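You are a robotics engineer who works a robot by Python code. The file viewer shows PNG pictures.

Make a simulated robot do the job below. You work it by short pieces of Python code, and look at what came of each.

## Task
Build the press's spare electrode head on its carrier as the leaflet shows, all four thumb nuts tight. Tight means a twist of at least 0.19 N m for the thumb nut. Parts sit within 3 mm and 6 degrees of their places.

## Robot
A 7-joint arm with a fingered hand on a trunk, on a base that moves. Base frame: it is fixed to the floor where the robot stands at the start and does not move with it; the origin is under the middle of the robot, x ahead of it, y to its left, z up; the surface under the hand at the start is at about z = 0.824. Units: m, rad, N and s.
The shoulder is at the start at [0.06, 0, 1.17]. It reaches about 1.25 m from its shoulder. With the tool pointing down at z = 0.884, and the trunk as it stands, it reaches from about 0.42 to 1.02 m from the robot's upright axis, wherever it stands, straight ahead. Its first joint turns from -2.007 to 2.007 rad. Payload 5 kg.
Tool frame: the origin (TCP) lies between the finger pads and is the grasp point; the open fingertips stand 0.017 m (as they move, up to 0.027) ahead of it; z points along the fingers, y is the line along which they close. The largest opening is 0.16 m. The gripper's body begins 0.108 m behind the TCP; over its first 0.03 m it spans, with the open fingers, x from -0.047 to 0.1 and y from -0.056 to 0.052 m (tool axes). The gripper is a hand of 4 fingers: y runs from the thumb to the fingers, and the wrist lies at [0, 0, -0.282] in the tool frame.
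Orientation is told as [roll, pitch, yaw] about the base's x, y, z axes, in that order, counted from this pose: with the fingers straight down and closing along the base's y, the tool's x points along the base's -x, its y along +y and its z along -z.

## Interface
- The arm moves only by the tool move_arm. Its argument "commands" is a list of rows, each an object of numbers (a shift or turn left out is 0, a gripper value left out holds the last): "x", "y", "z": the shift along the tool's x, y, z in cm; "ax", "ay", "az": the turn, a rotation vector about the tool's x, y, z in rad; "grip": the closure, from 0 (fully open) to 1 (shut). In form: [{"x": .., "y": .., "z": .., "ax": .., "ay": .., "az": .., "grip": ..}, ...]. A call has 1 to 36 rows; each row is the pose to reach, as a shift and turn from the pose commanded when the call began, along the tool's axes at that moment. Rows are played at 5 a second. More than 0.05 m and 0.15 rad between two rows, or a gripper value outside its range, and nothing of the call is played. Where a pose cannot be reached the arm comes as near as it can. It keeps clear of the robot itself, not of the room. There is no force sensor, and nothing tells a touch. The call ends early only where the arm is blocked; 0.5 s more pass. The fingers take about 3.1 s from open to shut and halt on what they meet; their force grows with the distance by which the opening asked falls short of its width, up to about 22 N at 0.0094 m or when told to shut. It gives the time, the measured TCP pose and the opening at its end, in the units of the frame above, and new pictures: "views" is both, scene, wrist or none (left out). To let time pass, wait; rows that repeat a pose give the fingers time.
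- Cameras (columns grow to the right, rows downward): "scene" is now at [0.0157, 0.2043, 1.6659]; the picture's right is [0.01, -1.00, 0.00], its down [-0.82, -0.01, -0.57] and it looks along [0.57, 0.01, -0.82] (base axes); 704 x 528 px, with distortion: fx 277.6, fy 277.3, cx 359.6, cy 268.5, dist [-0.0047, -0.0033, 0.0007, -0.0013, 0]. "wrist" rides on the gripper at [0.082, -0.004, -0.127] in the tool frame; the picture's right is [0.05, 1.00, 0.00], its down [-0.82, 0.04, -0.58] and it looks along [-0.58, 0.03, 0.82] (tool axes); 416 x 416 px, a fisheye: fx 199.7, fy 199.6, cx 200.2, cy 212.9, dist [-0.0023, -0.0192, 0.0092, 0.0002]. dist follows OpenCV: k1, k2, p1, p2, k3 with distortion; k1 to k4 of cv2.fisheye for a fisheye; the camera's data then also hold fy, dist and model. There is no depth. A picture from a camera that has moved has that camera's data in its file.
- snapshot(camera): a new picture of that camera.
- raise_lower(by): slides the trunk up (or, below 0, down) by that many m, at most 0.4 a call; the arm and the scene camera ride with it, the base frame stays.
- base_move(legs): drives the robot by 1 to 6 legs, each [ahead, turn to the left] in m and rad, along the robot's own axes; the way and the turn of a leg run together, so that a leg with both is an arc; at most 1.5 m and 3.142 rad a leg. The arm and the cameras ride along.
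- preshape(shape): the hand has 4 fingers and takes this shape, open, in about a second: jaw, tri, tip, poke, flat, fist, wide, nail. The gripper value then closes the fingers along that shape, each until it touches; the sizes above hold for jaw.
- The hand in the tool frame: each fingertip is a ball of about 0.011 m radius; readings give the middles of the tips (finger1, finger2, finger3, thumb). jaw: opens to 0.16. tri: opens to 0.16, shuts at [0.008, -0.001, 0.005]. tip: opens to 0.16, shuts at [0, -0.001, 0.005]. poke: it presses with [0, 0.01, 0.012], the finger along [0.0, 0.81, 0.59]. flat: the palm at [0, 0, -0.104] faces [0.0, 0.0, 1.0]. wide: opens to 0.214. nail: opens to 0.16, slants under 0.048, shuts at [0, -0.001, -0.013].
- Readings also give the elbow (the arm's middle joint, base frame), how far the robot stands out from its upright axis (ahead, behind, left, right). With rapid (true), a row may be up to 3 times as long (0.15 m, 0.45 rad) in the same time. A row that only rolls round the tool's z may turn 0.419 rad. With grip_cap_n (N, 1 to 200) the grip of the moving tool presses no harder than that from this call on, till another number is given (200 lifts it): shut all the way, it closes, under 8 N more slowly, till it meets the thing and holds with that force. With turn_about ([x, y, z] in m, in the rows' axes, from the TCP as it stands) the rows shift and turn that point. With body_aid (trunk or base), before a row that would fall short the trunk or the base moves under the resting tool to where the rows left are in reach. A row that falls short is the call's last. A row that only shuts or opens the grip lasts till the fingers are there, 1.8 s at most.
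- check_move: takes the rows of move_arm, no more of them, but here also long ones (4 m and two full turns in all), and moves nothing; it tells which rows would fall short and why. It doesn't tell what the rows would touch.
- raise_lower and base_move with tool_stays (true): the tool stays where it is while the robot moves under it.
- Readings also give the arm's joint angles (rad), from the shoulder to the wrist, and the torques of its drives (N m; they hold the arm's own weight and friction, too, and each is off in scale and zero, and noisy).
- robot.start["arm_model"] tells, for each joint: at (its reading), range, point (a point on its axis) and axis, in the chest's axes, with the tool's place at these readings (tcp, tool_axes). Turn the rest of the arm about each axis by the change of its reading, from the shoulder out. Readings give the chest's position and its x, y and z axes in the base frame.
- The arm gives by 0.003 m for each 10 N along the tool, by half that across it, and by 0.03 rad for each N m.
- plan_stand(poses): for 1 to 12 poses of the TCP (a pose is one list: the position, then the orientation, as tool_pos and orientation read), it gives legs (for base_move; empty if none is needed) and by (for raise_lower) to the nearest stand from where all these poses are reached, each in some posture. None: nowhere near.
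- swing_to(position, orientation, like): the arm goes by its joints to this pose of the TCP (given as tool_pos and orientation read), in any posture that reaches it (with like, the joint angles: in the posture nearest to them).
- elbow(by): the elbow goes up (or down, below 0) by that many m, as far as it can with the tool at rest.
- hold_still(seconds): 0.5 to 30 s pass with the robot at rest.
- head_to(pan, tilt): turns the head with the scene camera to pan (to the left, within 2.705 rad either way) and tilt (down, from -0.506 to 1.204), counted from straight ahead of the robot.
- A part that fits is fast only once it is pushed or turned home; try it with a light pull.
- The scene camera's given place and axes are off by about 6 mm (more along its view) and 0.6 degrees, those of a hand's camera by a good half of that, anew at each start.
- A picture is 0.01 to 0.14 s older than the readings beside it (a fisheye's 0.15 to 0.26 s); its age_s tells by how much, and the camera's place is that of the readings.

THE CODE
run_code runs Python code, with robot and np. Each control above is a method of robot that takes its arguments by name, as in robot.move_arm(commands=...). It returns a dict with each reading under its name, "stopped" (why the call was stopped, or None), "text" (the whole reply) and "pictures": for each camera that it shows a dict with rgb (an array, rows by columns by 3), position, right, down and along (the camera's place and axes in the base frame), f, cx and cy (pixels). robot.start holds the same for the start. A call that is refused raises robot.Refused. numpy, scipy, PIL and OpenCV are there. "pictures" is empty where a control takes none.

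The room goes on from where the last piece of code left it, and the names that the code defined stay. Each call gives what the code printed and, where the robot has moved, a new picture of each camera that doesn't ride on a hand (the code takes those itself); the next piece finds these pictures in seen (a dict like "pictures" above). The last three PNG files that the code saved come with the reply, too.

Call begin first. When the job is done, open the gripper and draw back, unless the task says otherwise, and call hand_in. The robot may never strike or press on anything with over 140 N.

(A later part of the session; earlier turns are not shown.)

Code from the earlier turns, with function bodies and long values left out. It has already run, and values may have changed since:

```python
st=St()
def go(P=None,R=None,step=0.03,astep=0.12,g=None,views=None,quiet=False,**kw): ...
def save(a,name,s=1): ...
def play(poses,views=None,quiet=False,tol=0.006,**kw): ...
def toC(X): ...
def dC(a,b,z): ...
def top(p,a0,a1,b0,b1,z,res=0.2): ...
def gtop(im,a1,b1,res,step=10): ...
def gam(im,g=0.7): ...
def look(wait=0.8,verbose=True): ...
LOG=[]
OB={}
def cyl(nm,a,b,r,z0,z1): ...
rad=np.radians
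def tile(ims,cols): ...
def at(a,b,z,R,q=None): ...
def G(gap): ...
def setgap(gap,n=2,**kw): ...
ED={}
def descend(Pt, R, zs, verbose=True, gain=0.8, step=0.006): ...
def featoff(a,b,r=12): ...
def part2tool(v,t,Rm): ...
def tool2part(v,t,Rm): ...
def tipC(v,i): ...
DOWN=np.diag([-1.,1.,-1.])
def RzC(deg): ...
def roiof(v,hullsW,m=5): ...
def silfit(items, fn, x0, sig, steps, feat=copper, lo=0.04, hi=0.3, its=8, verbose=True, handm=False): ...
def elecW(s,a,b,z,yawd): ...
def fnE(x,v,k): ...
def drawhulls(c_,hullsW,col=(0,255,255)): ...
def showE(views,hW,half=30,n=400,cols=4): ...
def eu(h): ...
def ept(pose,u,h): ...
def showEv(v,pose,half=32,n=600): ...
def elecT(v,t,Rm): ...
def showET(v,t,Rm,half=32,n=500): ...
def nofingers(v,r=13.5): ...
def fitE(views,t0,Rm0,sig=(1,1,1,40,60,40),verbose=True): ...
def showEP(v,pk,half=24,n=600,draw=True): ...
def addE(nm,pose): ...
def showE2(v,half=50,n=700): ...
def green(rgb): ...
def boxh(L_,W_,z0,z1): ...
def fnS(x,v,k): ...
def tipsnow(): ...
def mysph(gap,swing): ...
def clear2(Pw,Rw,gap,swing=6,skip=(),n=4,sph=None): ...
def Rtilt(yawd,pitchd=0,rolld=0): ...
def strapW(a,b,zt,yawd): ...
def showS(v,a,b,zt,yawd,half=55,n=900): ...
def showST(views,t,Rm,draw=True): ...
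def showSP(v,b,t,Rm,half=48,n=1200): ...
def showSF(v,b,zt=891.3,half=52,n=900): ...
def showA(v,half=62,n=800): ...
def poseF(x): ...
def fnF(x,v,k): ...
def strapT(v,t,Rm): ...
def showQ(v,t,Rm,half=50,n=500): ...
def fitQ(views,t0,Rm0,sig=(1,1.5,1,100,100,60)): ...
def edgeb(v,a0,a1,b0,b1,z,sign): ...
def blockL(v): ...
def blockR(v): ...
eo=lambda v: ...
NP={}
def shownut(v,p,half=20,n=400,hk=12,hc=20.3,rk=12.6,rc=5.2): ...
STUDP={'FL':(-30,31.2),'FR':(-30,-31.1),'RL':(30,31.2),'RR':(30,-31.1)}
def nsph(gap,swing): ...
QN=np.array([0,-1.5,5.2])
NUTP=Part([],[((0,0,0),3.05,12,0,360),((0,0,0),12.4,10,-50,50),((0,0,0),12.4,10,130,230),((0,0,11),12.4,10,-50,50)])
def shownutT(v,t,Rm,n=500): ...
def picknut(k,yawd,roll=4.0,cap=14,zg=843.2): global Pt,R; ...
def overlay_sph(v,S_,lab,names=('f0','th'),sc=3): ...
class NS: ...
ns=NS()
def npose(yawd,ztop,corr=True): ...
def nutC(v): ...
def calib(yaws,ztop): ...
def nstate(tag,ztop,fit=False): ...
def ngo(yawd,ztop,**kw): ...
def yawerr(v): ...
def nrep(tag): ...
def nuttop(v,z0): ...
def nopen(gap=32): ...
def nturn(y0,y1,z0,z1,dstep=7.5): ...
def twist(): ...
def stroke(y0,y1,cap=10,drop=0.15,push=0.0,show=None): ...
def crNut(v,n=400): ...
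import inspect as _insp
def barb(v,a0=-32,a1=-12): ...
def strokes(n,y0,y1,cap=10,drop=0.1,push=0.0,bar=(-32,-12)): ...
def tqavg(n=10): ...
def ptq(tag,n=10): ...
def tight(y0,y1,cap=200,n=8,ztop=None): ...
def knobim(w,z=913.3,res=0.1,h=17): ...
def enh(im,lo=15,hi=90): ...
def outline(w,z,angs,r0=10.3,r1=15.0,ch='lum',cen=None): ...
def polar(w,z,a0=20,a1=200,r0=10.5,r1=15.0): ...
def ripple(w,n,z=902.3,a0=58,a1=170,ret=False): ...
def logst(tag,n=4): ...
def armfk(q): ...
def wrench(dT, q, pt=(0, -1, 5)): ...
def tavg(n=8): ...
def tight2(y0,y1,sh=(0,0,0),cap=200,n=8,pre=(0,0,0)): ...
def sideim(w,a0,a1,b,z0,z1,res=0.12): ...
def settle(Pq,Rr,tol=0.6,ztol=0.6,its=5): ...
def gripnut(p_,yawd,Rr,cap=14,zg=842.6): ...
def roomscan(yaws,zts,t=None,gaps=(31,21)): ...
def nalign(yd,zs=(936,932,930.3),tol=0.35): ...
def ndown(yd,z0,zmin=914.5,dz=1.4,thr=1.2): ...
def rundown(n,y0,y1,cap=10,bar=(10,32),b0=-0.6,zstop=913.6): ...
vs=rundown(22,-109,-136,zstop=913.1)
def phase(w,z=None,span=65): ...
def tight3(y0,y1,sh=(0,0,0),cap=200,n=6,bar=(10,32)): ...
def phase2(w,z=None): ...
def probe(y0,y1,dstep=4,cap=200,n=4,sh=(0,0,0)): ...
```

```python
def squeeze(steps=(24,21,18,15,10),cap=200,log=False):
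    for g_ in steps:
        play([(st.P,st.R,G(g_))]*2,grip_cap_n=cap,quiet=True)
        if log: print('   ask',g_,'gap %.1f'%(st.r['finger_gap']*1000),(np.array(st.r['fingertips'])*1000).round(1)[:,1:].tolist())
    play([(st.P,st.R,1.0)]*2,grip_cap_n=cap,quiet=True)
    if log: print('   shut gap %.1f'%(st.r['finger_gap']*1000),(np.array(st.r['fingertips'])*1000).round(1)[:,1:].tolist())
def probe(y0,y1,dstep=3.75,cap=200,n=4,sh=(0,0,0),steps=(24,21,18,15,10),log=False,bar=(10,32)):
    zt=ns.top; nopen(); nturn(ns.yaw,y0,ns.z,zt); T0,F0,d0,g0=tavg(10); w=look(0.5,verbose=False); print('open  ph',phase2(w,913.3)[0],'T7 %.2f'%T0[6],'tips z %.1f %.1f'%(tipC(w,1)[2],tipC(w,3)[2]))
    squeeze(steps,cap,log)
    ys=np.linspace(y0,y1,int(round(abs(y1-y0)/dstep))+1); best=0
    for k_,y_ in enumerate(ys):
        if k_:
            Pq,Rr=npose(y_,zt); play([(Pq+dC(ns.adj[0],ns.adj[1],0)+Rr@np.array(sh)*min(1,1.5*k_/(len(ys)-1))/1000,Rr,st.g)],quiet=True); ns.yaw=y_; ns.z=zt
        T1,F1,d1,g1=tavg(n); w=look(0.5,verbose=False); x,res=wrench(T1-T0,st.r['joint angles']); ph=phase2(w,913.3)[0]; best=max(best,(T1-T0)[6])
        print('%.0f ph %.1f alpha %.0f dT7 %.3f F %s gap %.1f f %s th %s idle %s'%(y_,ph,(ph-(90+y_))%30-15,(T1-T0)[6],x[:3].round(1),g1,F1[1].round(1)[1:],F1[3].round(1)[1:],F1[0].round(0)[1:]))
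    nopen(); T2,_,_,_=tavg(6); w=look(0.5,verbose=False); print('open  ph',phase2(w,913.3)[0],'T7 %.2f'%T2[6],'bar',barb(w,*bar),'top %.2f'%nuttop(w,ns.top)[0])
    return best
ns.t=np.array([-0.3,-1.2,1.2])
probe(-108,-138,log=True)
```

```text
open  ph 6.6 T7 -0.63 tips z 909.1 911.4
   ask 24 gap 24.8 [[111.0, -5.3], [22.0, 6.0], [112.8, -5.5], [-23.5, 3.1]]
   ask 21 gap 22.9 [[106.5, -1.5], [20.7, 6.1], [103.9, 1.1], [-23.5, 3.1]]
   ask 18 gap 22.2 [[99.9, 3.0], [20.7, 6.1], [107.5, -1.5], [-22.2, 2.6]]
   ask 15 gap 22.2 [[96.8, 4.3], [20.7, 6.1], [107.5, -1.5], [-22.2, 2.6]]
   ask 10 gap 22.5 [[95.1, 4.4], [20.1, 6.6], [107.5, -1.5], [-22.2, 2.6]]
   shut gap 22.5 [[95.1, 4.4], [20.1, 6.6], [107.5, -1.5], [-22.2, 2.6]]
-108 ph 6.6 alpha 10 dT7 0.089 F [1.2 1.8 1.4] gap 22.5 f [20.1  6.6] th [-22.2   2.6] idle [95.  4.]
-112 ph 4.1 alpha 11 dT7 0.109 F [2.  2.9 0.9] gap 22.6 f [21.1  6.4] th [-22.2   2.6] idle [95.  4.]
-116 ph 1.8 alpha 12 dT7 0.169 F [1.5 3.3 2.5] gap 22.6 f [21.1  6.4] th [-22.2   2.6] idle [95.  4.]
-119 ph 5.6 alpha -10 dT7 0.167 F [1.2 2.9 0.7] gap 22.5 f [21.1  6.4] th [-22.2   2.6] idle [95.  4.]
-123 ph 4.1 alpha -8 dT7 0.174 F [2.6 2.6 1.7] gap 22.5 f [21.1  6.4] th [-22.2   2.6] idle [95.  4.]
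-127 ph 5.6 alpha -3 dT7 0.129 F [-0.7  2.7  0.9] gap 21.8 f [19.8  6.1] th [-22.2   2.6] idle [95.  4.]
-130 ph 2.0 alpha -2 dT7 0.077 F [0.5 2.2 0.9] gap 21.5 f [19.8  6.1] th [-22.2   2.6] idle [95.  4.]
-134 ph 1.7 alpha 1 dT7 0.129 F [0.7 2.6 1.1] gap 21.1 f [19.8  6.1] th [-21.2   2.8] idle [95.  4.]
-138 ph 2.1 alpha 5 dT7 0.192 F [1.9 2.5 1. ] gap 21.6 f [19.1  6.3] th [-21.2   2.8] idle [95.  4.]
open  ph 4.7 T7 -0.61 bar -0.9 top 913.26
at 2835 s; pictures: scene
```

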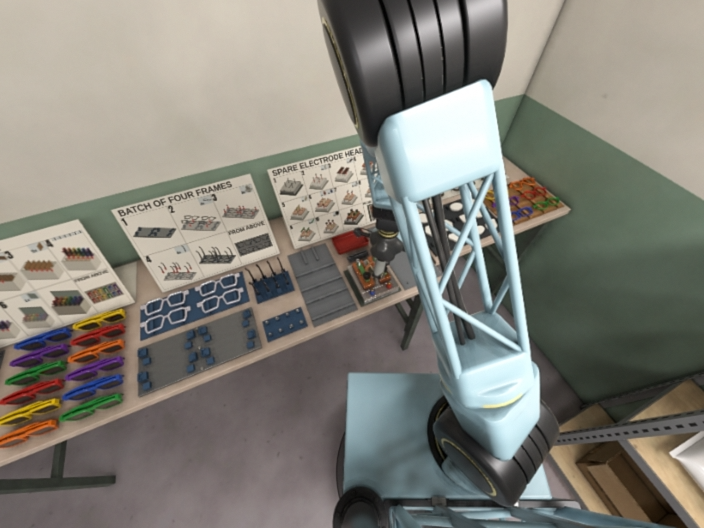

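```python
def probe2(y0,y1,sh=(0,0,0),nm=5,cap=200,n=4,pre=(0,0,0),bar=(10,32),ramp=2.0):
    zt=ns.top; nopen(); nturn(ns.yaw,y0,ns.z,zt)
    if np.any(pre): go(st.P+st.R@np.array(pre)/1000,st.R,quiet=True)
    play([(st.P,st.R,1.0)]*3,grip_cap_n=cap,quiet=True)
    rec=[]; sub=2; N_=nm*sub
    for k_ in range(nm):
        ps=[]
        for j_ in range(1,sub+1):
            f_=(k_*sub+j_)/N_; Pq,Rr=npose(y0+(y1-y0)*f_,zt); ps.append((Pq+dC(ns.adj[0],ns.adj[1],0)+Rr@(np.array(pre)+np.array(sh)*min(1,ramp*f_))/1000,Rr,st.g))
        play(ps,quiet=True); ns.yaw=y0+(y1-y0)*f_; ns.z=zt
        T1,F1,d1,g1=tavg(n); w=look(0.5,verbose=False); rec.append((ns.yaw,T1,st.r['joint angles'],phase2(w,913.3)[0],F1,g1))
    Pq,Rr=npose(y1,zt); Pq=Pq+dC(ns.adj[0],ns.adj[1],0)
    play([((st.P+Pq)/2,Rr,G(28)),(Pq,Rr,G(32))],quiet=True); nopen()
    T0,_,_,_=tavg(10); w=look(0.5,verbose=False); Ms=[]
    print('sh',sh,'pre',pre)
    for y_,T1,q_,ph,F1,g1 in rec:
        x,res=wrench(T1-T0,q_,(0,(F1[1,1]+F1[3,1])/2+1,5)); Ms.append(-x[3])
        print('  %.0f ph %4.1f al %3.0f Mz %.3f Fxy %s gap %.1f f %s th %s idle %s'%(y_,ph,(ph-(90+y_))%30-15,-x[3],x[:2].round(1),g1,F1[1].round(1)[1:],F1[3].round(1)[1:],F1[[0,2],1].round(0)))
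    print('  open ph',phase2(w,913.3)[0],'bar',barb(w,*bar),'top %.2f'%nuttop(w,ns.top)[0],'max %.3f'%max(Ms))
    return Ms
probe2(-108,-138,sh=(0,2.5,0)); probe2(-109,-138,sh=(0,-2,0))
```

```text
sh (0, 2.5, 0) pre (0, 0, 0)
  -114 ph 26.5 al   6 Mz 0.173 Fxy [1.9 0.6] gap 22.6 f [20.8  6.3] th [-21.6   2.9] idle [94. 95.]
  -120 ph 26.9 al  12 Mz 0.152 Fxy [ 1.3 -2.6] gap 23.1 f [20.6  6.2] th [-21.6   2.9] idle [94. 95.]
  -126 ph 18.0 al   9 Mz 0.218 Fxy [ 2.4 -1.5] gap 23.0 f [20.4  5.8] th [-21.6   2.9] idle [94. 95.]
  -132 ph 18.3 al -15 Mz 0.205 Fxy [ 2.1 -1.7] gap 22.8 f [20.4  5.8] th [-21.6   2.9] idle [94. 95.]
  -138 ph 12.2 al -15 Mz 0.137 Fxy [ 0.6 -2. ] gap 22.7 f [19.6  4.9] th [-21.6   2.9] idle [94. 95.]
  open ph 11.0 bar -0.8 top 912.82 max 0.218
sh (0, -2, 0) pre (0, 0, 0)
  -115 ph 15.9 al  -4 Mz 0.171 Fxy [-0.9  2.7] gap 21.3 f [19.7  4.7] th [-21.1   3.9] idle [95. 95.]
  -121 ph  8.6 al  -6 Mz 0.209 Fxy [-0.2  5.4] gap 21.3 f [19.4  6.1] th [-20.4   2.5] idle [95. 95.]
  -126 ph  5.1 al  -3 Mz 0.260 Fxy [-0.1  6.1] gap 20.8 f [21.1  6.5] th [-20.4   2.5] idle [95. 95.]
  -132 ph  0.0 al  -3 Mz 0.260 Fxy [1.1 5.8] gap 20.8 f [21.1  6.5] th [-20.4   2.5] idle [95. 95.]
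  -138 ph 24.2 al  -3 Mz 0.252 Fxy [1.7 5.2] gap 20.8 f [21.1  6.5] th [-20.4   2.5] idle [94. 95.]
  open ph 25.8 bar -0.9 top 913.14 max 0.260
at 2891 s; pictures: scene
```

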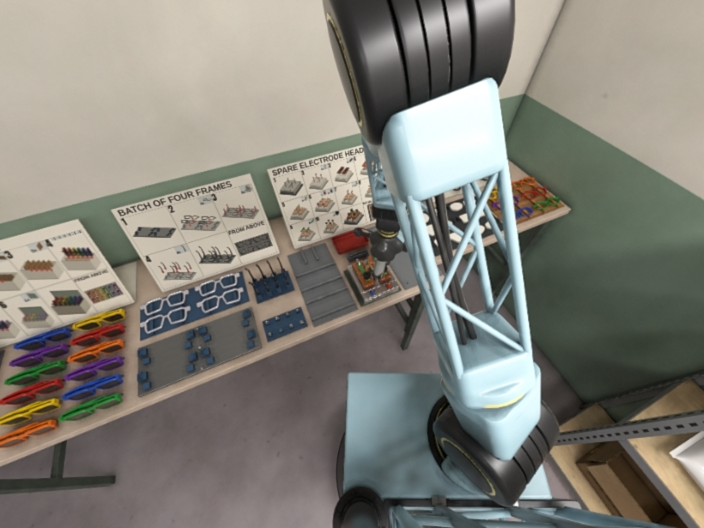

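```python
probe2(-109,-138,sh=(0,-2,0),n=6);
```

```text
sh (0, -2, 0) pre (0, 0, 0)
  -115 ph 24.6 al   4 Mz 0.030 Fxy [-0.8  3.3] gap 23.9 f [19.6  5.2] th [-22.1   3.5] idle [95. 94.]
  -121 ph 15.8 al   1 Mz 0.110 Fxy [-0.6  4.9] gap 23.4 f [19.6  5.2] th [-20.8   3.4] idle [95. 94.]
  -126 ph 28.6 al -10 Mz 0.193 Fxy [0.5 5.1] gap 21.7 f [21.   6.1] th [-19.7   3.1] idle [95. 94.]
  -132 ph 25.5 al  -7 Mz 0.185 Fxy [1.  5.3] gap 21.7 f [20.6  6. ] th [-19.7   3.1] idle [95. 94.]
  -138 ph 26.0 al  -1 Mz 0.291 Fxy [1.5 5.2] gap 21.4 f [20.6  6. ] th [-19.7   3.1] idle [95. 94.]
  open ph 28.8 bar -0.8 top 913.16 max 0.291
at 2924 s; pictures: scene
```

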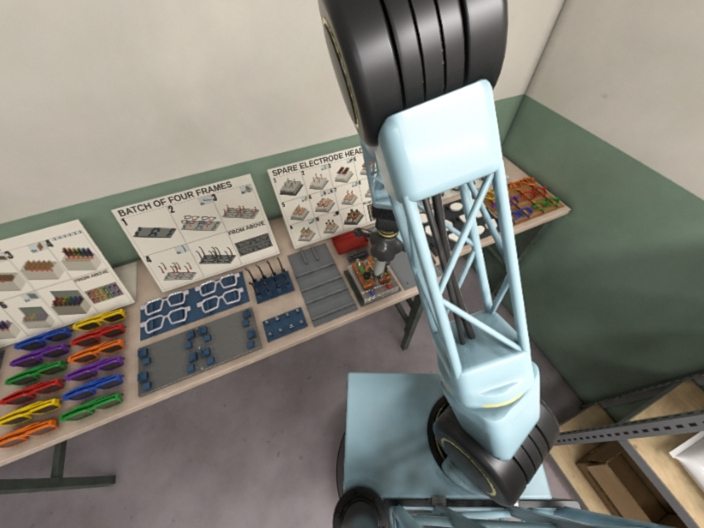

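```python
CALS={'FR':(dict(ns.cal),ns.adj.copy())}
go(st.P+np.array([0,0,0.02]),st.R,step=0.006,quiet=True); go(st.P+np.array([0,0,0.05]),st.R,step=0.02,quiet=True)
cyl('nutFR',-30,-31.1,12.7,892,913.4)
ns.t=np.array([-0.3,-1.2,1.2])
ns.stud='RL'; print('RL'); roomscan((-112,-118,-124,-142,-148,-154,-160),(916.3,913.2))
ns.stud='RR'; print('RR'); roomscan((-20,-26,-32,-38,-56,-62,-68),(916.3,913.2))
for k in ('nut2','nut3'):
    for yd in range(-270,76,15):
        p_=NP[k]; Rr=Rtilt(yd,0,2); Pq=at(p_[0],p_[1],842.6,Rr,QN)
        c1_=clear2(Pq,Rr,35,skip=(k,'table'),n=1,sph=nsph(35,0)); c2_=clear2(Pq,Rr,22,skip=(k,'table'),n=1,sph=nsph(22,6))
        if min(c1_[0][0],c2_[0][0])>2: print(k,yd,c1_,c2_)
```

```text
RL
top 916.3
    -112 [[(5.0, 'lugL', 'f0'), (7.1, 'eLp', 'th')], [(3.3, 'lugL', 'f0'), (7.3, 'eLp', 'th')]]
    -118 [[(5.8, 'lugL', 'f0'), (8.7, 'strapL', 'th')], [(3.8, 'lugL', 'f0'), (8.5, 'strapL', 'th')]]
    -124 [[(6.7, 'lugL', 'f0'), (9.3, 'strapL', 'th')], [(4.5, 'lugL', 'f0'), (8.8, 'strapL', 'th')]]
    -142 [[(7.8, 'barrier', 'f0'), (10.2, 'lugL', 'f0')], [(7.5, 'lugL', 'f0'), (8.3, 'barrier', 'f0')]]
    -148 [[(5.9, 'barrier', 'f0'), (11.6, 'lugL', 'f0')], [(6.8, 'barrier', 'f0'), (8.7, 'lugL', 'f0')]]
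    -154 [[(4.2, 'barrier', 'f0'), (13.0, 'lugL', 'f0')], [(5.5, 'barrier', 'f0'), (9.9, 'lugL', 'f0')]]
    -160 [[(3.0, 'barrier', 'f0'), (14.2, 'strapL', 'th')], [(4.6, 'barrier', 'f0'), (11.2, 'lugL', 'f0')]]
top 913.2
    -112 [[(2.4, 'lugL', 'f0'), (5.3, 'strapL', 'th')], [(0.4, 'lugL', 'f0'), (5.3, 'strapL', 'th')]]
    -118 [[(3.3, 'lugL', 'f0'), (5.7, 'strapL', 'th')], [(1.0, 'lugL', 'f0'), (5.4, 'strapL', 'th')]]
    -124 [[(4.4, 'lugL', 'f0'), (6.4, 'strapL', 'th')], [(1.8, 'lugL', 'f0'), (5.7, 'strapL', 'th')]]
    -142 [[(5.9, 'barrier', 'f0'), (8.3, 'lugL', 'f0')], [(5.3, 'lugL', 'f0'), (6.5, 'barrier', 'f0')]]
    -148 [[(3.6, 'barrier', 'f0'), (9.8, 'lugL', 'f0')], [(4.7, 'barrier', 'f0'), (6.6, 'lugL', 'f0')]]
    -154 [[(1.7, 'barrier', 'f0'), (11.1, 'strapL', 'th')], [(3.3, 'barrier', 'f0'), (8.0, 'lugL', 'f0')]]
    -160 [[(0.2, 'barrier', 'f0'), (11.8, 'strapL', 'th')], [(2.2, 'barrier', 'f0'), (9.0, 'strapL', 'th')]]
RR
top 916.3
    -20 [[(2.5, 'barrier', 'f0'), (14.0, 'strapR', 'th')], [(3.8, 'barrier', 'f0'), (11.5, 'strapR', 'th')]]
    -26 [[(3.6, 'barrier', 'f0'), (13.3, 'lugR', 'f0')], [(4.6, 'barrier', 'f0'), (10.3, 'lugR', 'f0')]]
    -32 [[(5.1, 'barrier', 'f0'), (11.9, 'lugR', 'f0')], [(5.8, 'barrier', 'f0'), (9.1, 'lugR', 'f0')]]
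    -38 [[(6.9, 'barrier', 'f0'), (10.6, 'lugR', 'f0')], [(7.2, 'barrier', 'f0'), (7.9, 'lugR', 'f0')]]
    -56 [[(7.0, 'lugR', 'f0'), (9.2, 'strapR', 'th')], [(4.8, 'lugR', 'f0'), (8.7, 'strapR', 'th')]]
    -62 [[(6.0, 'lugR', 'f0'), (8.6, 'strapR', 'th')], [(4.0, 'lugR', 'f0'), (8.2, 'eRp', 'th')]]
    -68 [[(5.2, 'lugR', 'f0'), (6.5, 'eRp', 'th')], [(3.5, 'lugR', 'f0'), (6.2, 'eRp', 'th')]]
top 913.2
    -20 [[(-0.4, 'barrier', 'f0'), (11.6, 'strapR', 'th')], [(1.3, 'barrier', 'f0'), (8.8, 'strapR', 'th')]]
    -26 [[(0.9, 'barrier', 'f0'), (10.9, 'strapR', 'th')], [(2.2, 'barrier', 'f0'), (8.3, 'strapR', 'th')]]
    -32 [[(2.7, 'barrier', 'f0'), (10.0, 'strapR', 'th')], [(3.6, 'barrier', 'f0'), (7.1, 'lugR', 'f0')]]
    -38 [[(4.9, 'barrier', 'f0'), (8.7, 'lugR', 'f0')], [(5.2, 'barrier', 'f0'), (5.7, 'lugR', 'f0')]]
    -56 [[(4.7, 'lugR', 'f0'), (6.2, 'strapR', 'th')], [(2.1, 'lugR', 'f0'), (5.6, 'strapR', 'th')]]
    -62 [[(3.6, 'lugR', 'f0'), (5.6, 'strapR', 'th')], [(1.2, 'lugR', 'f0'), (5.4, 'strapR', 'th')]]
    -68 [[(2.7, 'lugR', 'f0'), (5.2, 'strapR', 'th')], [(0.5, 'lugR', 'f0'), (5.0, 'eRp', 'th')]]
nut2 -240 [(9.3, 'nut3', 'th')] [(9.2, 'nut3', 'th')]
nut2 -225 [(16.7, 'nut3', 'th')] [(15.5, 'nut3', 'th')]
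nut2 -210 [(16.0, 'lhold1', 'i30')] [(14.2, 'lhold1', 'i30')]
nut2 -195 [(17.9, 'lenses', 'i30')] [(16.8, 'lhold1', 'i30')]
nut2 -180 [(15.5, 'lhold1', 'i-30')] [(14.3, 'lhold1', 'i-30')]
nut2 -165 [(11.6, 'nut3', 'f0')] [(9.1, 'blueh', 'i30')]
nut3 -255 [(2.8, 'nut2', 'f0')] [(3.6, 'nut2', 'f0')]
at 2926 s; pictures: scene
```

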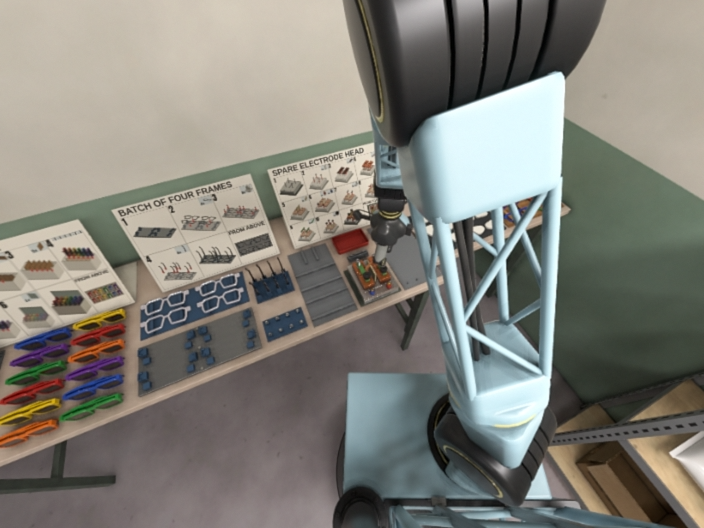

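```python
ns.ax=np.array([0,-0.08,1.0]); ns.t=np.array([-0.3,-1.2,2.4])
ns.stud='RL'; print('RL'); roomscan((-112,-116,-120,-144,-148,-152),(916.3,913.2))
ns.stud='RR'; print('RR'); roomscan((-28,-32,-36,-60,-64,-68),(913.2,))
setgap(35,3,grip_cap_n=14)
Rr=Rtilt(-195,0,4.5); p_=NP['nut2']
go(at(60,-110,985,Rr,QN),Rr,quiet=True); go(at(p_[0],p_[1],960,Rr,QN),Rr,quiet=True); go(at(p_[0],p_[1],915,Rr,QN),Rr,quiet=True); v=look()
def findnut(k,v,yd):
    t0,Rm0=part2tool(v,np.array(NP[k]),RzC(yd)@DOWN); t_,R_=NUTP.fit([v],t0,Rm0,sig=(2,2,0.01,1,1,1),verbose=False); p_=tool2part(v,t_,R_)[0]; print(k,p_.round(2),'was',NP[k]); return np.array([p_[0],p_[1],846.3])
p_=findnut('nut2',v,-195); findnut('nut3',v,-195)
save(gtop(gam(top(v,115,215,-195,-115,846.3,0.12),0.6),215,-115,0.12,10),'a.png')
```

```text
RL
top 916.3
    -112 [[(7.0, 'eLp', 'th'), (7.4, 'lugL', 'f0')], [(5.6, 'lugL', 'f0'), (7.3, 'eLp', 'th')]]
    -116 [[(7.8, 'lugL', 'f0'), (8.4, 'strapL', 'th')], [(5.9, 'lugL', 'f0'), (8.5, 'strapL', 'th')]]
    -120 [[(8.3, 'lugL', 'f0'), (8.7, 'strapL', 'th')], [(6.2, 'lugL', 'f0'), (8.7, 'strapL', 'th')]]
    -144 [[(9.1, 'barrier', 'f0'), (12.0, 'strapL', 'th')], [(9.4, 'barrier', 'f0'), (9.7, 'lugL', 'f0')]]
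    -148 [[(7.9, 'barrier', 'f0'), (12.5, 'strapL', 'th')], [(8.5, 'barrier', 'f0'), (10.4, 'lugL', 'f0')]]
    -152 [[(6.9, 'barrier', 'f0'), (13.1, 'strapL', 'th')], [(7.7, 'barrier', 'f0'), (11.1, 'strapL', 'th')]]
top 913.2
    -112 [[(4.7, 'lugL', 'f0'), (5.1, 'strapL', 'th')], [(2.6, 'lugL', 'f0'), (5.4, 'strapL', 'th')]]
    -116 [[(5.1, 'lugL', 'f0'), (5.3, 'strapL', 'th')], [(2.9, 'lugL', 'f0'), (5.4, 'strapL', 'th')]]
    -120 [[(5.7, 'lugL', 'f0'), (5.7, 'strapL', 'th')], [(3.4, 'lugL', 'f0'), (5.6, 'strapL', 'th')]]
    -144 [[(6.8, 'barrier', 'f0'), (9.4, 'strapL', 'th')], [(7.3, 'barrier', 'f0'), (7.4, 'lugL', 'f0')]]
    -148 [[(5.5, 'barrier', 'f0'), (10.0, 'strapL', 'th')], [(6.2, 'barrier', 'f0'), (8.0, 'strapL', 'th')]]
    -152 [[(4.3, 'barrier', 'f0'), (10.6, 'strapL', 'th')], [(5.3, 'barrier', 'f0'), (8.4, 'strapL', 'th')]]
RR
top 913.2
    -28 [[(3.6, 'barrier', 'f0'), (10.4, 'strapR', 'th')], [(4.3, 'barrier', 'f0'), (8.2, 'strapR', 'th')]]
    -32 [[(4.7, 'barrier', 'f0'), (9.8, 'strapR', 'th')], [(5.2, 'barrier', 'f0'), (7.8, 'strapR', 'th')]]
    -36 [[(5.9, 'barrier', 'f0'), (9.2, 'strapR', 'th')], [(6.2, 'barrier', 'f0'), (7.4, 'strapR', 'th')]]
    -60 [[(5.6, 'strapR', 'th'), (6.0, 'lugR', 'f0')], [(3.6, 'lugR', 'f0'), (5.5, 'strapR', 'th')]]
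    -64 [[(5.2, 'strapR', 'th'), (5.4, 'lugR', 'f0')], [(3.1, 'lugR', 'f0'), (5.4, 'strapR', 'th')]]
    -68 [[(4.8, 'lugR', 'f0'), (5.0, 'strapR', 'th')], [(2.8, 'lugR', 'f0'), (5.0, 'eRp', 'th')]]
gap 0.0355 [[0.0301, 0.1239, -0.0149], [-0.0007, 0.0281, 0.006], [-0.0304, 0.1245, -0.0145], [0.0, -0.0299, 0.0043]]
loc n=10/230 TCP [ 140.81 -148.59  923.81] sd [0.09 0.07 0.12] -cmd [ 0.49 -0.24  3.51] rot-cmd [ 0.3  0.7 -4.2]
nut2 [ 140.8  -147.49  846.31] was [ 140.6 -147.3  846.3]
nut3 [ 181.78 -164.2   846.33] was [ 181.4 -163.7  846.3]
at 2932 s; pictures: scene, a.png
```

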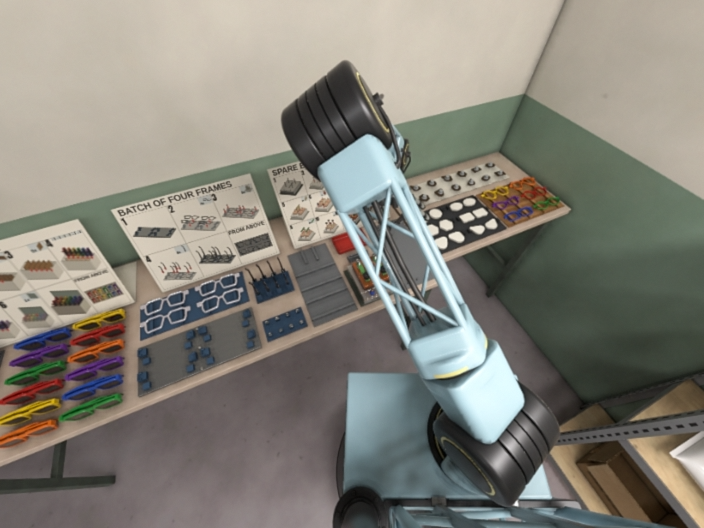

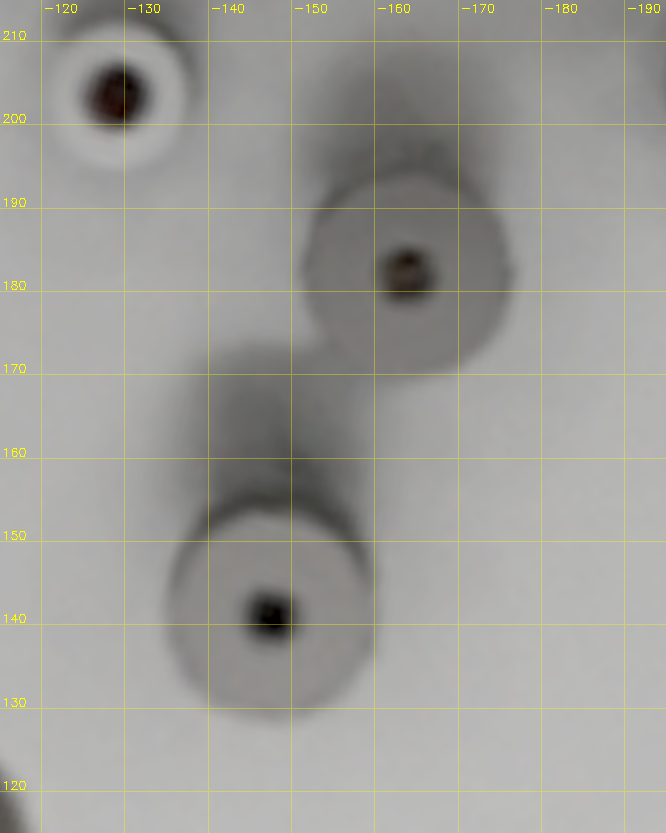

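```python
def picknut2(k,p_,yawd,roll=4.5,cap=14,zg=843.2):
    Rr=Rtilt(yawd,0,roll); Pq=at(p_[0],p_[1],zg,Rr,QN)
    c1_=clear2(Pq,Rr,35,skip=(k,'table'),n=4,sph=nsph(35,0)); c2_=clear2(Pq,Rr,22,skip=(k,'table'),n=4,sph=nsph(22,6)); print(c1_,c2_)
    assert min(c1_[0][0],c2_[0][0])>3
    descend(Pq,Rr,[45,24,10,3])
    if 'nuth'+k[-1] in ED: ED['nuth'+k[-1]]['on']=False
    featoff(p_[0],p_[1],22)
    out=gripnut(p_,yawd,Rr,cap,zg); OB.pop(k); return out
Pq=at(p_[0],p_[1],843.2,Rr,QN); print([c for c in clear2(Pq,Rr,35,n=60,sph=nsph(35,0)) if c[1]=='leaflet'],OB['leaflet'],set(nsph(35,0)[1]))
NP['nut2']=p_
vl,t0,Rm0=picknut2('nut2',p_,-195)
tnut,Rnut=NUTP.fit([vl],t0,Rm0,sig=(1.5,1.5,0.5,40,25,1)); print(tnut,Rnut[:,2])
save(shownutT(vl,tnut,Rnut),'a.png')
```

```text
[(74.3, 'leaflet', 'cam')] ('plane', array([310.8351,  -9.5172, 940.4133]), array([-0.8657,  0.0025,  0.5006])) {np.str_('cam'), 'f0', np.str_('palm'), 'th', 'i-30', 'i30'}
[(23.6, 'lenses', 'i30'), (23.8, 'lhold1', 'i30'), (26.0, 'nut3', 'f0'), (31.1, 'tray', 'th')] [(20.5, 'lhold1', 'i30'), (23.2, 'nut3', 'f0'), (23.6, 'lenses', 'i30'), (34.3, 'lhold2', 'i30')]
 z+45.0 true-aim [ 0.11 -0.39  2.1 ] mrad [ 0.9  1.9 -3.6] gap 35.2
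 z+24.0 true-aim [ 0.06 -0.25  1.99] mrad [ 0.8  1.8 -3.2] gap 35.2
 z+10.0 true-aim [ 0.95 -0.38  1.7 ] mrad [ 0.1  2.1 -1.6] gap 35.2
 z+3.0 true-aim [0.07 0.14 1.89] mrad [ 0.2  1.4 -2.8] gap 35.2
 settled [-0.4  -0.1  -0.04]
[array([ 132. , -175.9,  844.7]), array([ 147.8, -120.2,  841.8])]
loc n=2/111 TCP [ 140.1  -148.57  848.45] sd [0.07 0.09 0.16] -cmd [ 1.11 -0.67  4.18] rot-cmd [ 0.9  0.9 -3.1]
[array([ 134.8, -168.8,  843.8]), array([ 145.5, -127.3,  842.8])] 21.4
loc n=4/201 TCP [ 140.68 -149.08  895.39] sd [0.11 0.1  0.17] -cmd [ 1.69 -1.17  3.13] rot-cmd [ 1.3  3.3 -2.2]
21.4 [ 0.3976 -1.3908  2.0475]
fit t [ 1.61 -0.4   1.72] d [ 1.2  1.  -0.3  6.2 -4.1 -0. ] sd [ 0.2  0.1  0.4 22.9 12.6  1. ] n 41 res 0.19
[ 1.6083 -0.3981  1.7193] [-0.003  -0.084   0.9965]
at 2948 s; pictures: scene, a.png
```

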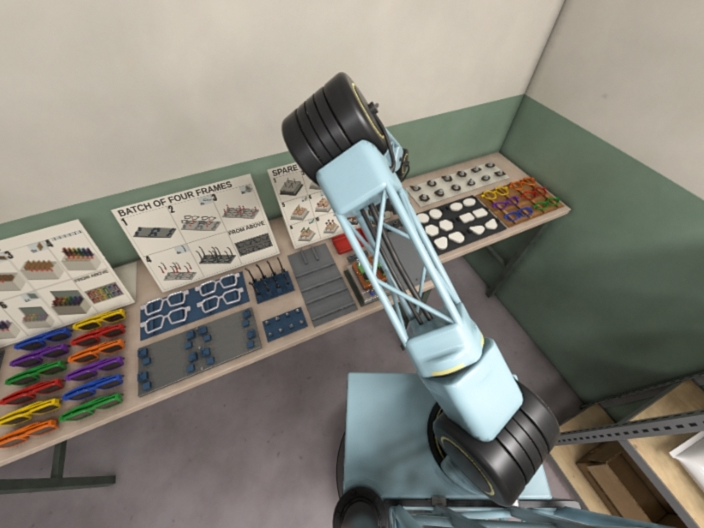

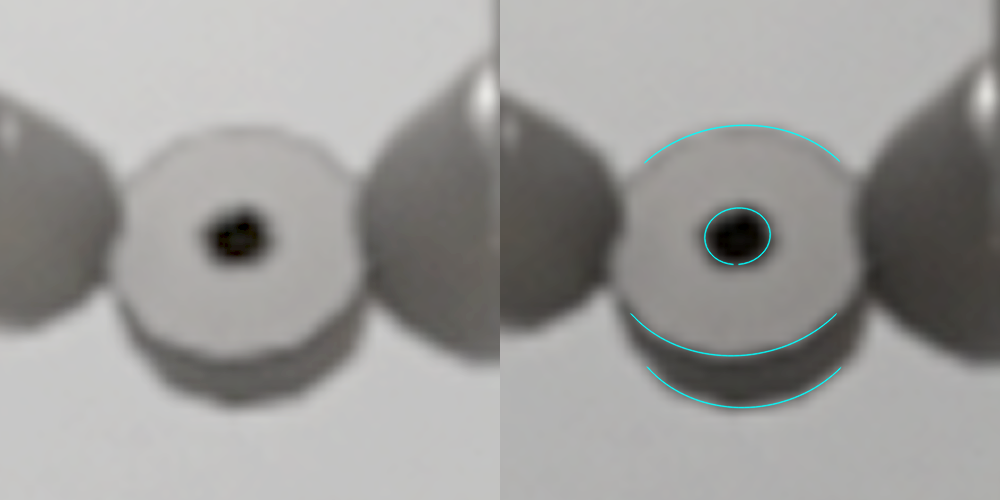

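```python
w=look(1.0,verbose=False); t_,R_=NUTP.fit([w],tnut,Rnut,sig=(1.5,1.5,0.3,40,25,1))
assert np.linalg.norm(t_-tnut)<0.7
ns.stud='RL'; ns.t=t_.copy(); ns.ax=np.array([-0.003,-0.082,1.0]); ns.cal={}; ns.adj=np.zeros(2); ns.hist=[]; ns.turned=0
go(st.P+np.array([0,0,0.085]),st.R,step=0.02,quiet=True)
go(*npose(-135,978,False),step=0.02,astep=0.1,quiet=True); v=look()
t_,R_=NUTP.fit([v],ns.t,Rnut,sig=(1.5,1.5,0.3,40,25,1)); ns.t=t_.copy()
calib([-116,-133,-150,-133,-116],945)
v=LOG[-1]; t_,R_=NUTP.fit([v],ns.t,Rnut,sig=(1.5,1.5,0.3,40,25,1)); save(shownutT(v,t_,R_),'a.png')
```

```text
fit t [ 1.7  -0.38  1.58] d [ 0.1  0.  -0.1  5.  -1.7 -0. ] sd [ 0.2  0.1  0.3 22.7 12.4  1. ] n 41 res 0.19
loc n=13/282 TCP [ 30.04  26.93 983.98] sd [0.18 0.12 0.12] -cmd [ 1.07 -2.89  4.37] rot-cmd [0.4 6.2 0.5]
fit t [ 1.94 -1.08  1.7 ] d [  0.2  -0.7   0.1 -19.9  17.1   0. ] sd [ 0.2  0.1  0.3 23.7 13.5  1. ] n 39 res 0.23
-116 [ 1.72 -0.54  3.14] [-0.8   0.5  -0.47  2.13  0.38  0.52  0.08]
-133 [ 1.34 -0.76  3.9 ] [-0.9   0.53 -0.58  2.12  0.45  0.55  0.32]
-150 [ 2.68 -1.49  4.54] [-0.97  0.56 -0.66  2.11  0.5   0.58  0.58]
-133 [ 1.36 -0.47  3.75] [-0.89  0.53 -0.57  2.12  0.44  0.54  0.34]
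-116 [ 2.44 -0.5   4.65] [-0.8   0.5  -0.47  2.13  0.38  0.52  0.09]
fit t [ 3.84 -0.78  1.8 ] d [  1.9   0.3   0.1 -20.6  15.3   0. ] sd [ 0.2  0.1  0.3 24.7 12.7  1. ] n 40 res 0.18
at 2962 s; pictures: scene, a.png
```

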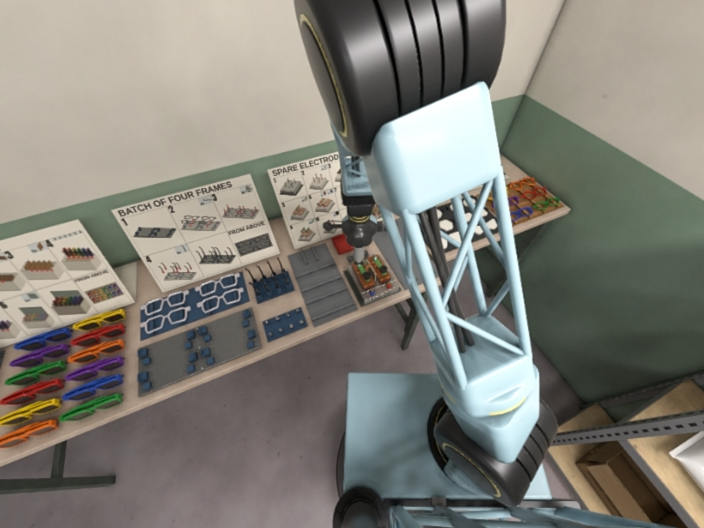

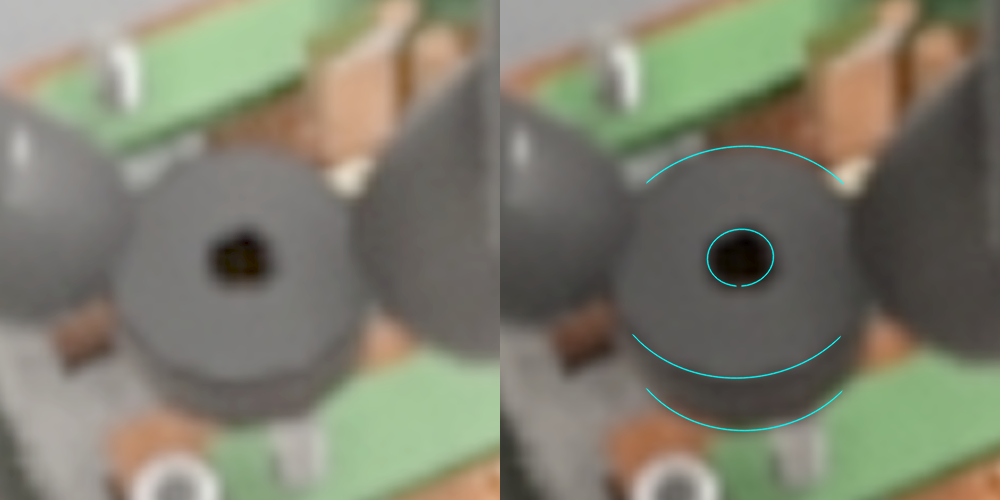

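```python
ns.t=t_.copy()+np.array([0.2,0,0])
def quick(z,yd=-116):
    ngo(yd,z,step=0.02); w=look(0,verbose=False); t_,R_=NUTP.fit([w],ns.t,Rnut,sig=(1.5,1.5,0.2,40,25,1),verbose=False)
    e_hand=nutC(w)-np.array([*STUDP[ns.stud],z]); dt=t_-ns.t; ns.t=t_.copy(); e_=nutC(w)-np.array([*STUDP[ns.stud],z])
    print('z',z,'t',t_.round(2),'hand err',e_hand.round(2),'nut err',e_.round(2),'gap %.1f'%w['gap'],'time',st.r['t']); return w,e_hand,e_,dt
w,eh,e,dt=quick(931); ns.adj-=0.7*eh[:2]
for i in range(3):
    w,eh,e,dt=quick(930)
    if np.hypot(*e[:2])<0.7: break
    ns.adj-=0.6*eh[:2]
for z in (928,926,924):
    w,eh,e,dt=quick(z)
    if e[2]>1.6: print('held up'); break
save(np.hstack([crNut(w,500),shownutT(w,ns.t,Rnut)]),'a.png')
```

```text
z 931 t [ 3.81 -0.77  1.83] hand err [ 0.44 -0.15  0.84] nut err [ 0.36 -0.37  0.82] gap 20.5 time 2962.4
z 930 t [ 3.89 -0.69  1.9 ] hand err [-0.38  0.39  0.97] nut err [-0.28  0.43  0.9 ] gap 19.6 time 2963.0
z 928 t [ 3.79 -0.71  1.96] hand err [-0.98 -0.19  0.53] nut err [-1.03 -0.27  0.47] gap 19.6 time 2963.6
z 926 t [ 3.83 -0.61  2.03] hand err [-0.64  0.1   0.81] nut err [-0.53  0.08  0.75] gap 19.6 time 2964.1
z 924 t [ 3.7  -0.67  2.07] hand err [-0.44  0.28  1.5 ] nut err [-0.54  0.2   1.46] gap 19.6 time 2964.7
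at 2965 s; pictures: scene, a.png
```

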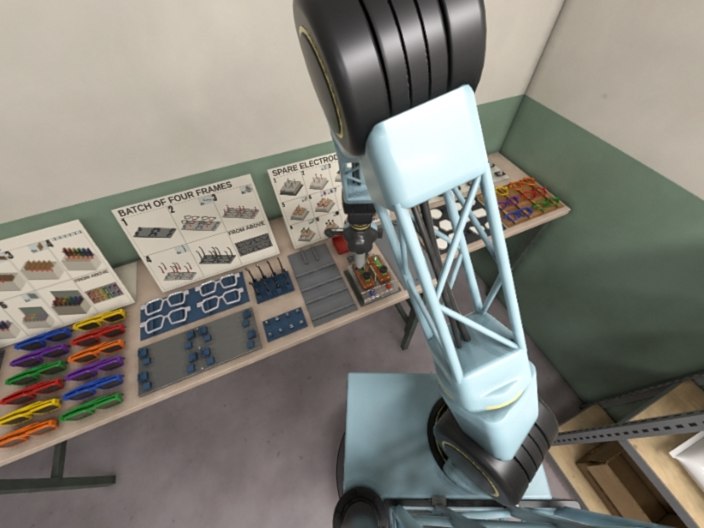

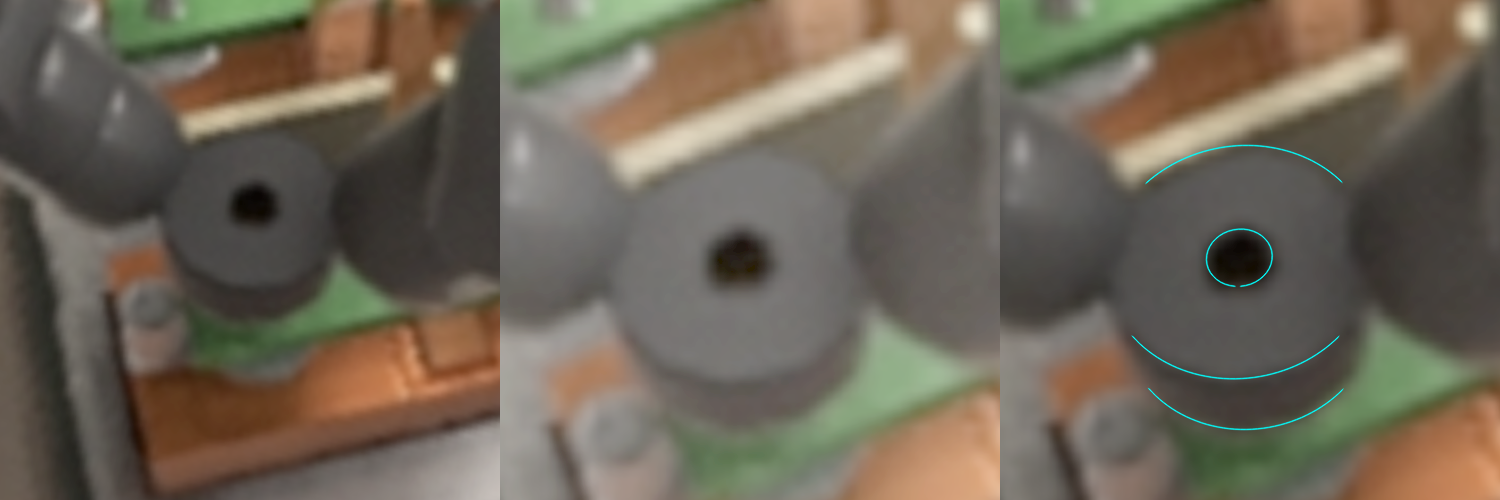

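```python
roomscan((-116,-124,-132),(916.0,),gaps=(31,20))
v,e=nstate('now',924,fit=True)
v,e=ndown(-116,924,zmin=921,thr=1.6)
save(np.hstack([crNut(v,500),shownutT(v,ns.t,Rnut)]),'a.png')
```

```text
top 916.0
    -116 [[(4.9, 'eLp', 'th'), (5.6, 'eLt', 'th')], [(4.8, 'eLp', 'th'), (5.5, 'eLt', 'th')]]
    -124 [[(7.7, 'strapL', 'th'), (8.3, 'eLp', 'th')], [(7.3, 'lugL', 'f0'), (7.5, 'eLp', 'th')]]
    -132 [[(8.5, 'strapL', 'th'), (9.7, 'barrier', 'f0')], [(8.1, 'strapL', 'th'), (8.6, 'lugL', 'f0')]]
now cmd 924.0 true z 924.51 dxy [-0.35 0.30] dz 0.51 gap 19.6 tq [-29.74 -10.53  -0.73] inhand [ 3.33 -0.6   2.95] ax [  7. -71.]
dn cmd 922.6 true z 922.79 dxy [-0.22 0.40] dz 0.19 gap 19.6 tq [-29.98  -9.76  -0.62] inhand [ 3.3  -0.55  3.31] ax [ 22. -63.]
dn cmd 921.2 true z 921.65 dxy [0.14 0.62] dz 0.45 gap 19.6 tq [-29.52 -10.57  -0.59] inhand [ 3.48 -0.6   3.11] ax [ 29. -68.]
dn cmd 919.8 true z 920.49 dxy [0.24 0.76] dz 0.69 gap 19.5 tq [-29.42  -9.84  -0.57] inhand [ 4.06 -0.6   2.23] ax [ 40. -60.]
at 2969 s; pictures: scene, a.png
```

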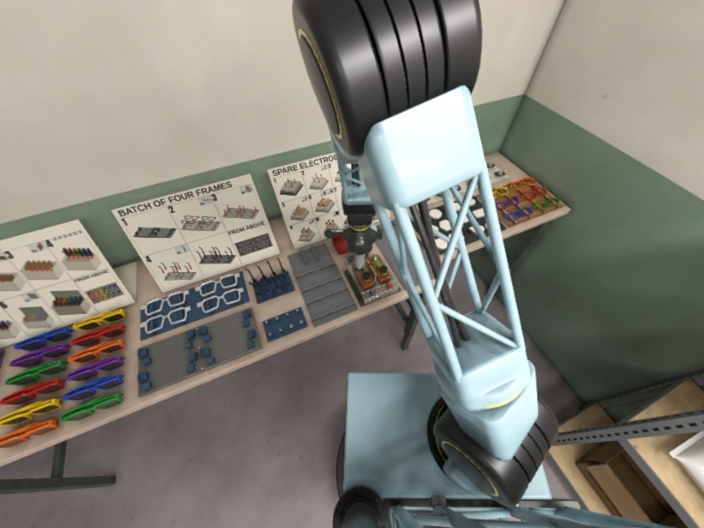

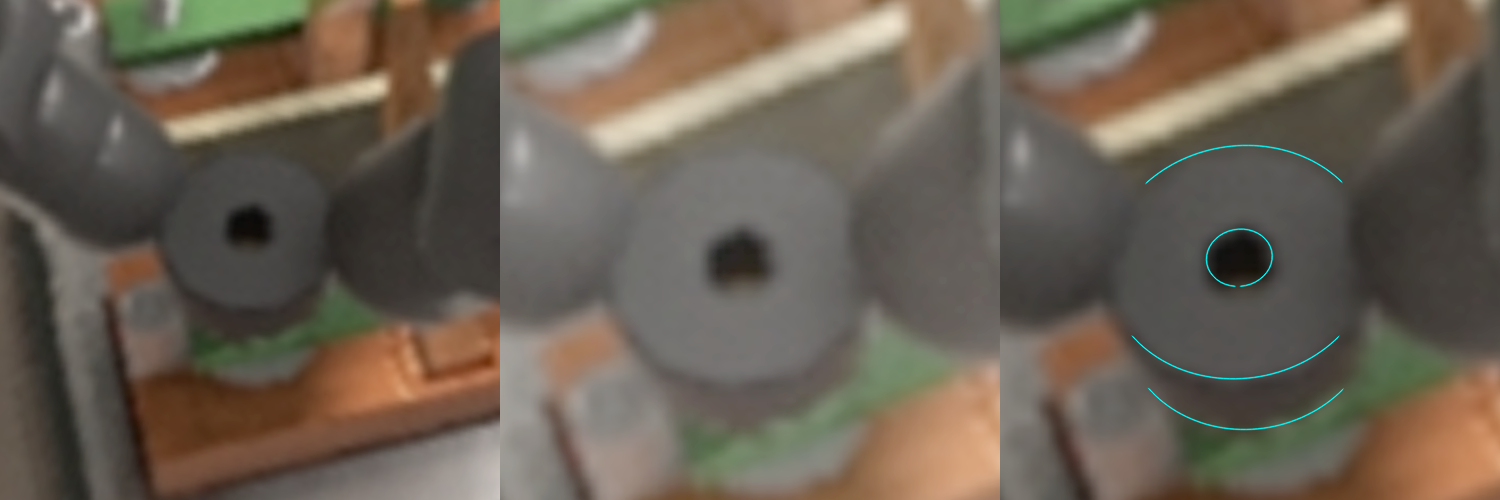

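```python
v,e=ndown(-118,919.8,zmin=915.2,thr=1.5)
nturn(-118,-140,ns.z,ns.z); ns.turned=22; v=nrep('turn1'); print('bar',barb(v,10,32),barb(v,-32,-12))
nopen(); w=look(0.6,verbose=False); print(nuttop(w,916.5),[tipC(w,i).round(1) for i in (1,3)])
save(np.hstack([crNut(v,500),crNut(w,500)]),'a.png')
```

```text
dn cmd 918.4 true z 919.24 dxy [0.02 0.13] dz 0.84 gap 19.5 tq [-29.99 -10.06  -0.59] inhand [ 3.55 -0.55  2.72] ax [  9. -46.]
dn cmd 917.0 true z 916.93 dxy [-0.62 -0.21] dz -0.07 gap 19.7 tq [-29.47 -10.68  -0.61] inhand [ 3.43 -0.41  2.86] ax [ 41. -64.]
dn cmd 915.6 true z 916.52 dxy [-0.61 -0.55] dz 0.92 gap 20.1 tq [-30.53 -11.17  -0.62] inhand [ 3.37 -0.42  3.04] ax [ 33. -65.]
dn cmd 914.2 true z 915.99 dxy [-0.66 -0.66] dz 1.79 gap 20.1 tq [-29.01  -9.81  -0.66] inhand [ 3.2  -0.53  3.18] ax [ 21. -70.]
held up
turn1 cmd 914.2 true z 916.09 dxy [-0.48 -0.56] dz 1.89 gap 20.1 tq [-29.38 -10.08  -0.58] inhand [ 4.04 -0.41  1.51] ax [ 31. -79.]
      yaw -140 err vis -2.1 read -0.8 mrad  tips f [ 0.1 19.9  5.5] th [  0.2 -20.9   3.9]
bar -1.0 -4.5
(np.float64(917.6735815128134), np.float64(0.04162733078239749)) [array([ 44.6,   9.2, 913.4]), array([  9.4,  50.4, 910.7])]
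at 2977 s; pictures: scene, a.png
```

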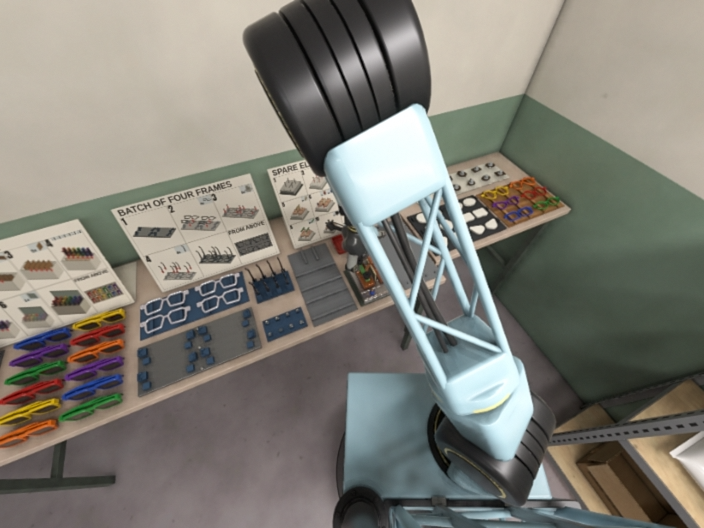

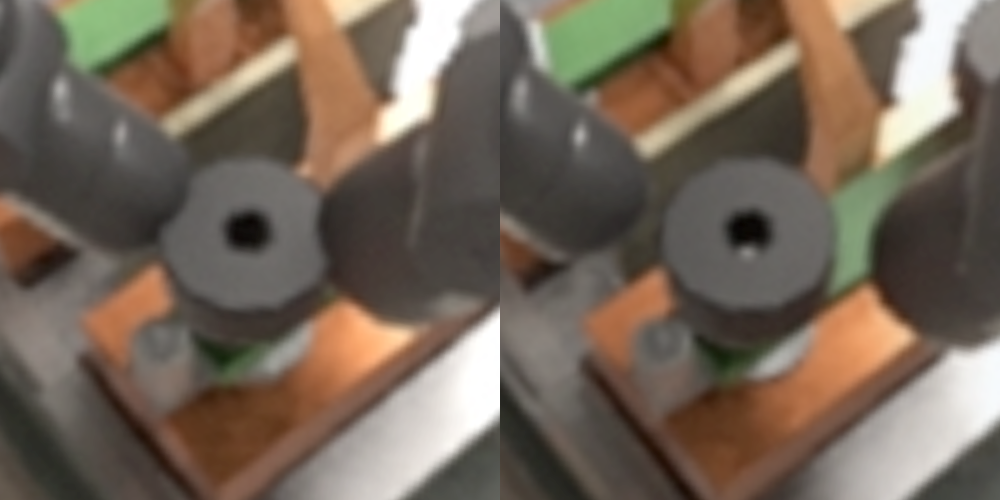

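```python
ns.t=np.array([-0.3,-1.2,1.6]); ns.top=917.2
ngo(-140,917.2,step=0.003); w=look(0.5,verbose=False); print([tipC(w,i).round(1) for i in (1,3)])
vs=strokes(5,-117,-149,cap=10,drop=0.09,push=0.8,bar=(10,32))
print([phase2(w,ns.top)[0] for w in vs])
save(tile([crNut(w,300) for w in vs],5),'b.png')
```

```text
[array([ 48.2,  11. , 915.2]), array([ 13. ,  52.2, 912.5])]
top 917.16 (off 0.21) est 917.09 | turned 54 | gap 21.0->20.4 | twist -5.2->-1.7 mrad tq7 -0.69->-0.74 [-0.7  0.4]
      barrier -1.0 tips z 915.2 912.6 mid [30.6 31.6]
top 917.25 (off 0.13) est 917.08 | turned 86 | gap 21.7->21.0 | twist -0.2->-1.7 mrad tq7 -0.66->-0.60 [ 0.3 -0.6]
      barrier -1.0 tips z 914.3 912.3 mid [29.4 32. ]
top 917.17 (off 0.31) est 917.03 | turned 118 | gap 20.2->20.2 | twist -4.2->-6.7 mrad tq7 -0.63->-0.69 [-0.5  0. ]
      barrier -1.0 tips z 914.2 912.7 mid [29.  31.3]
top 916.88 (off 0.44) est 916.87 | turned 150 | gap 21.6->21.6 | twist -0.2->-2.7 mrad tq7 -0.74->-0.60 [0.1 0. ]
      barrier -1.0 tips z 912.8 911.6 mid [29.4 31.6]
top 917.33 (off 0.27) est 917.01 | turned 182 | gap 20.6->20.7 | twist -0.2->-4.7 mrad tq7 -0.62->-0.63 [-0.2 -0.8]
      barrier -1.0 tips z 915.2 912.0 mid [29.4 31.5]
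[8.2, 6.3, 2.2, 2.5, 22.0]
at 3011 s; pictures: scene, b.png
```

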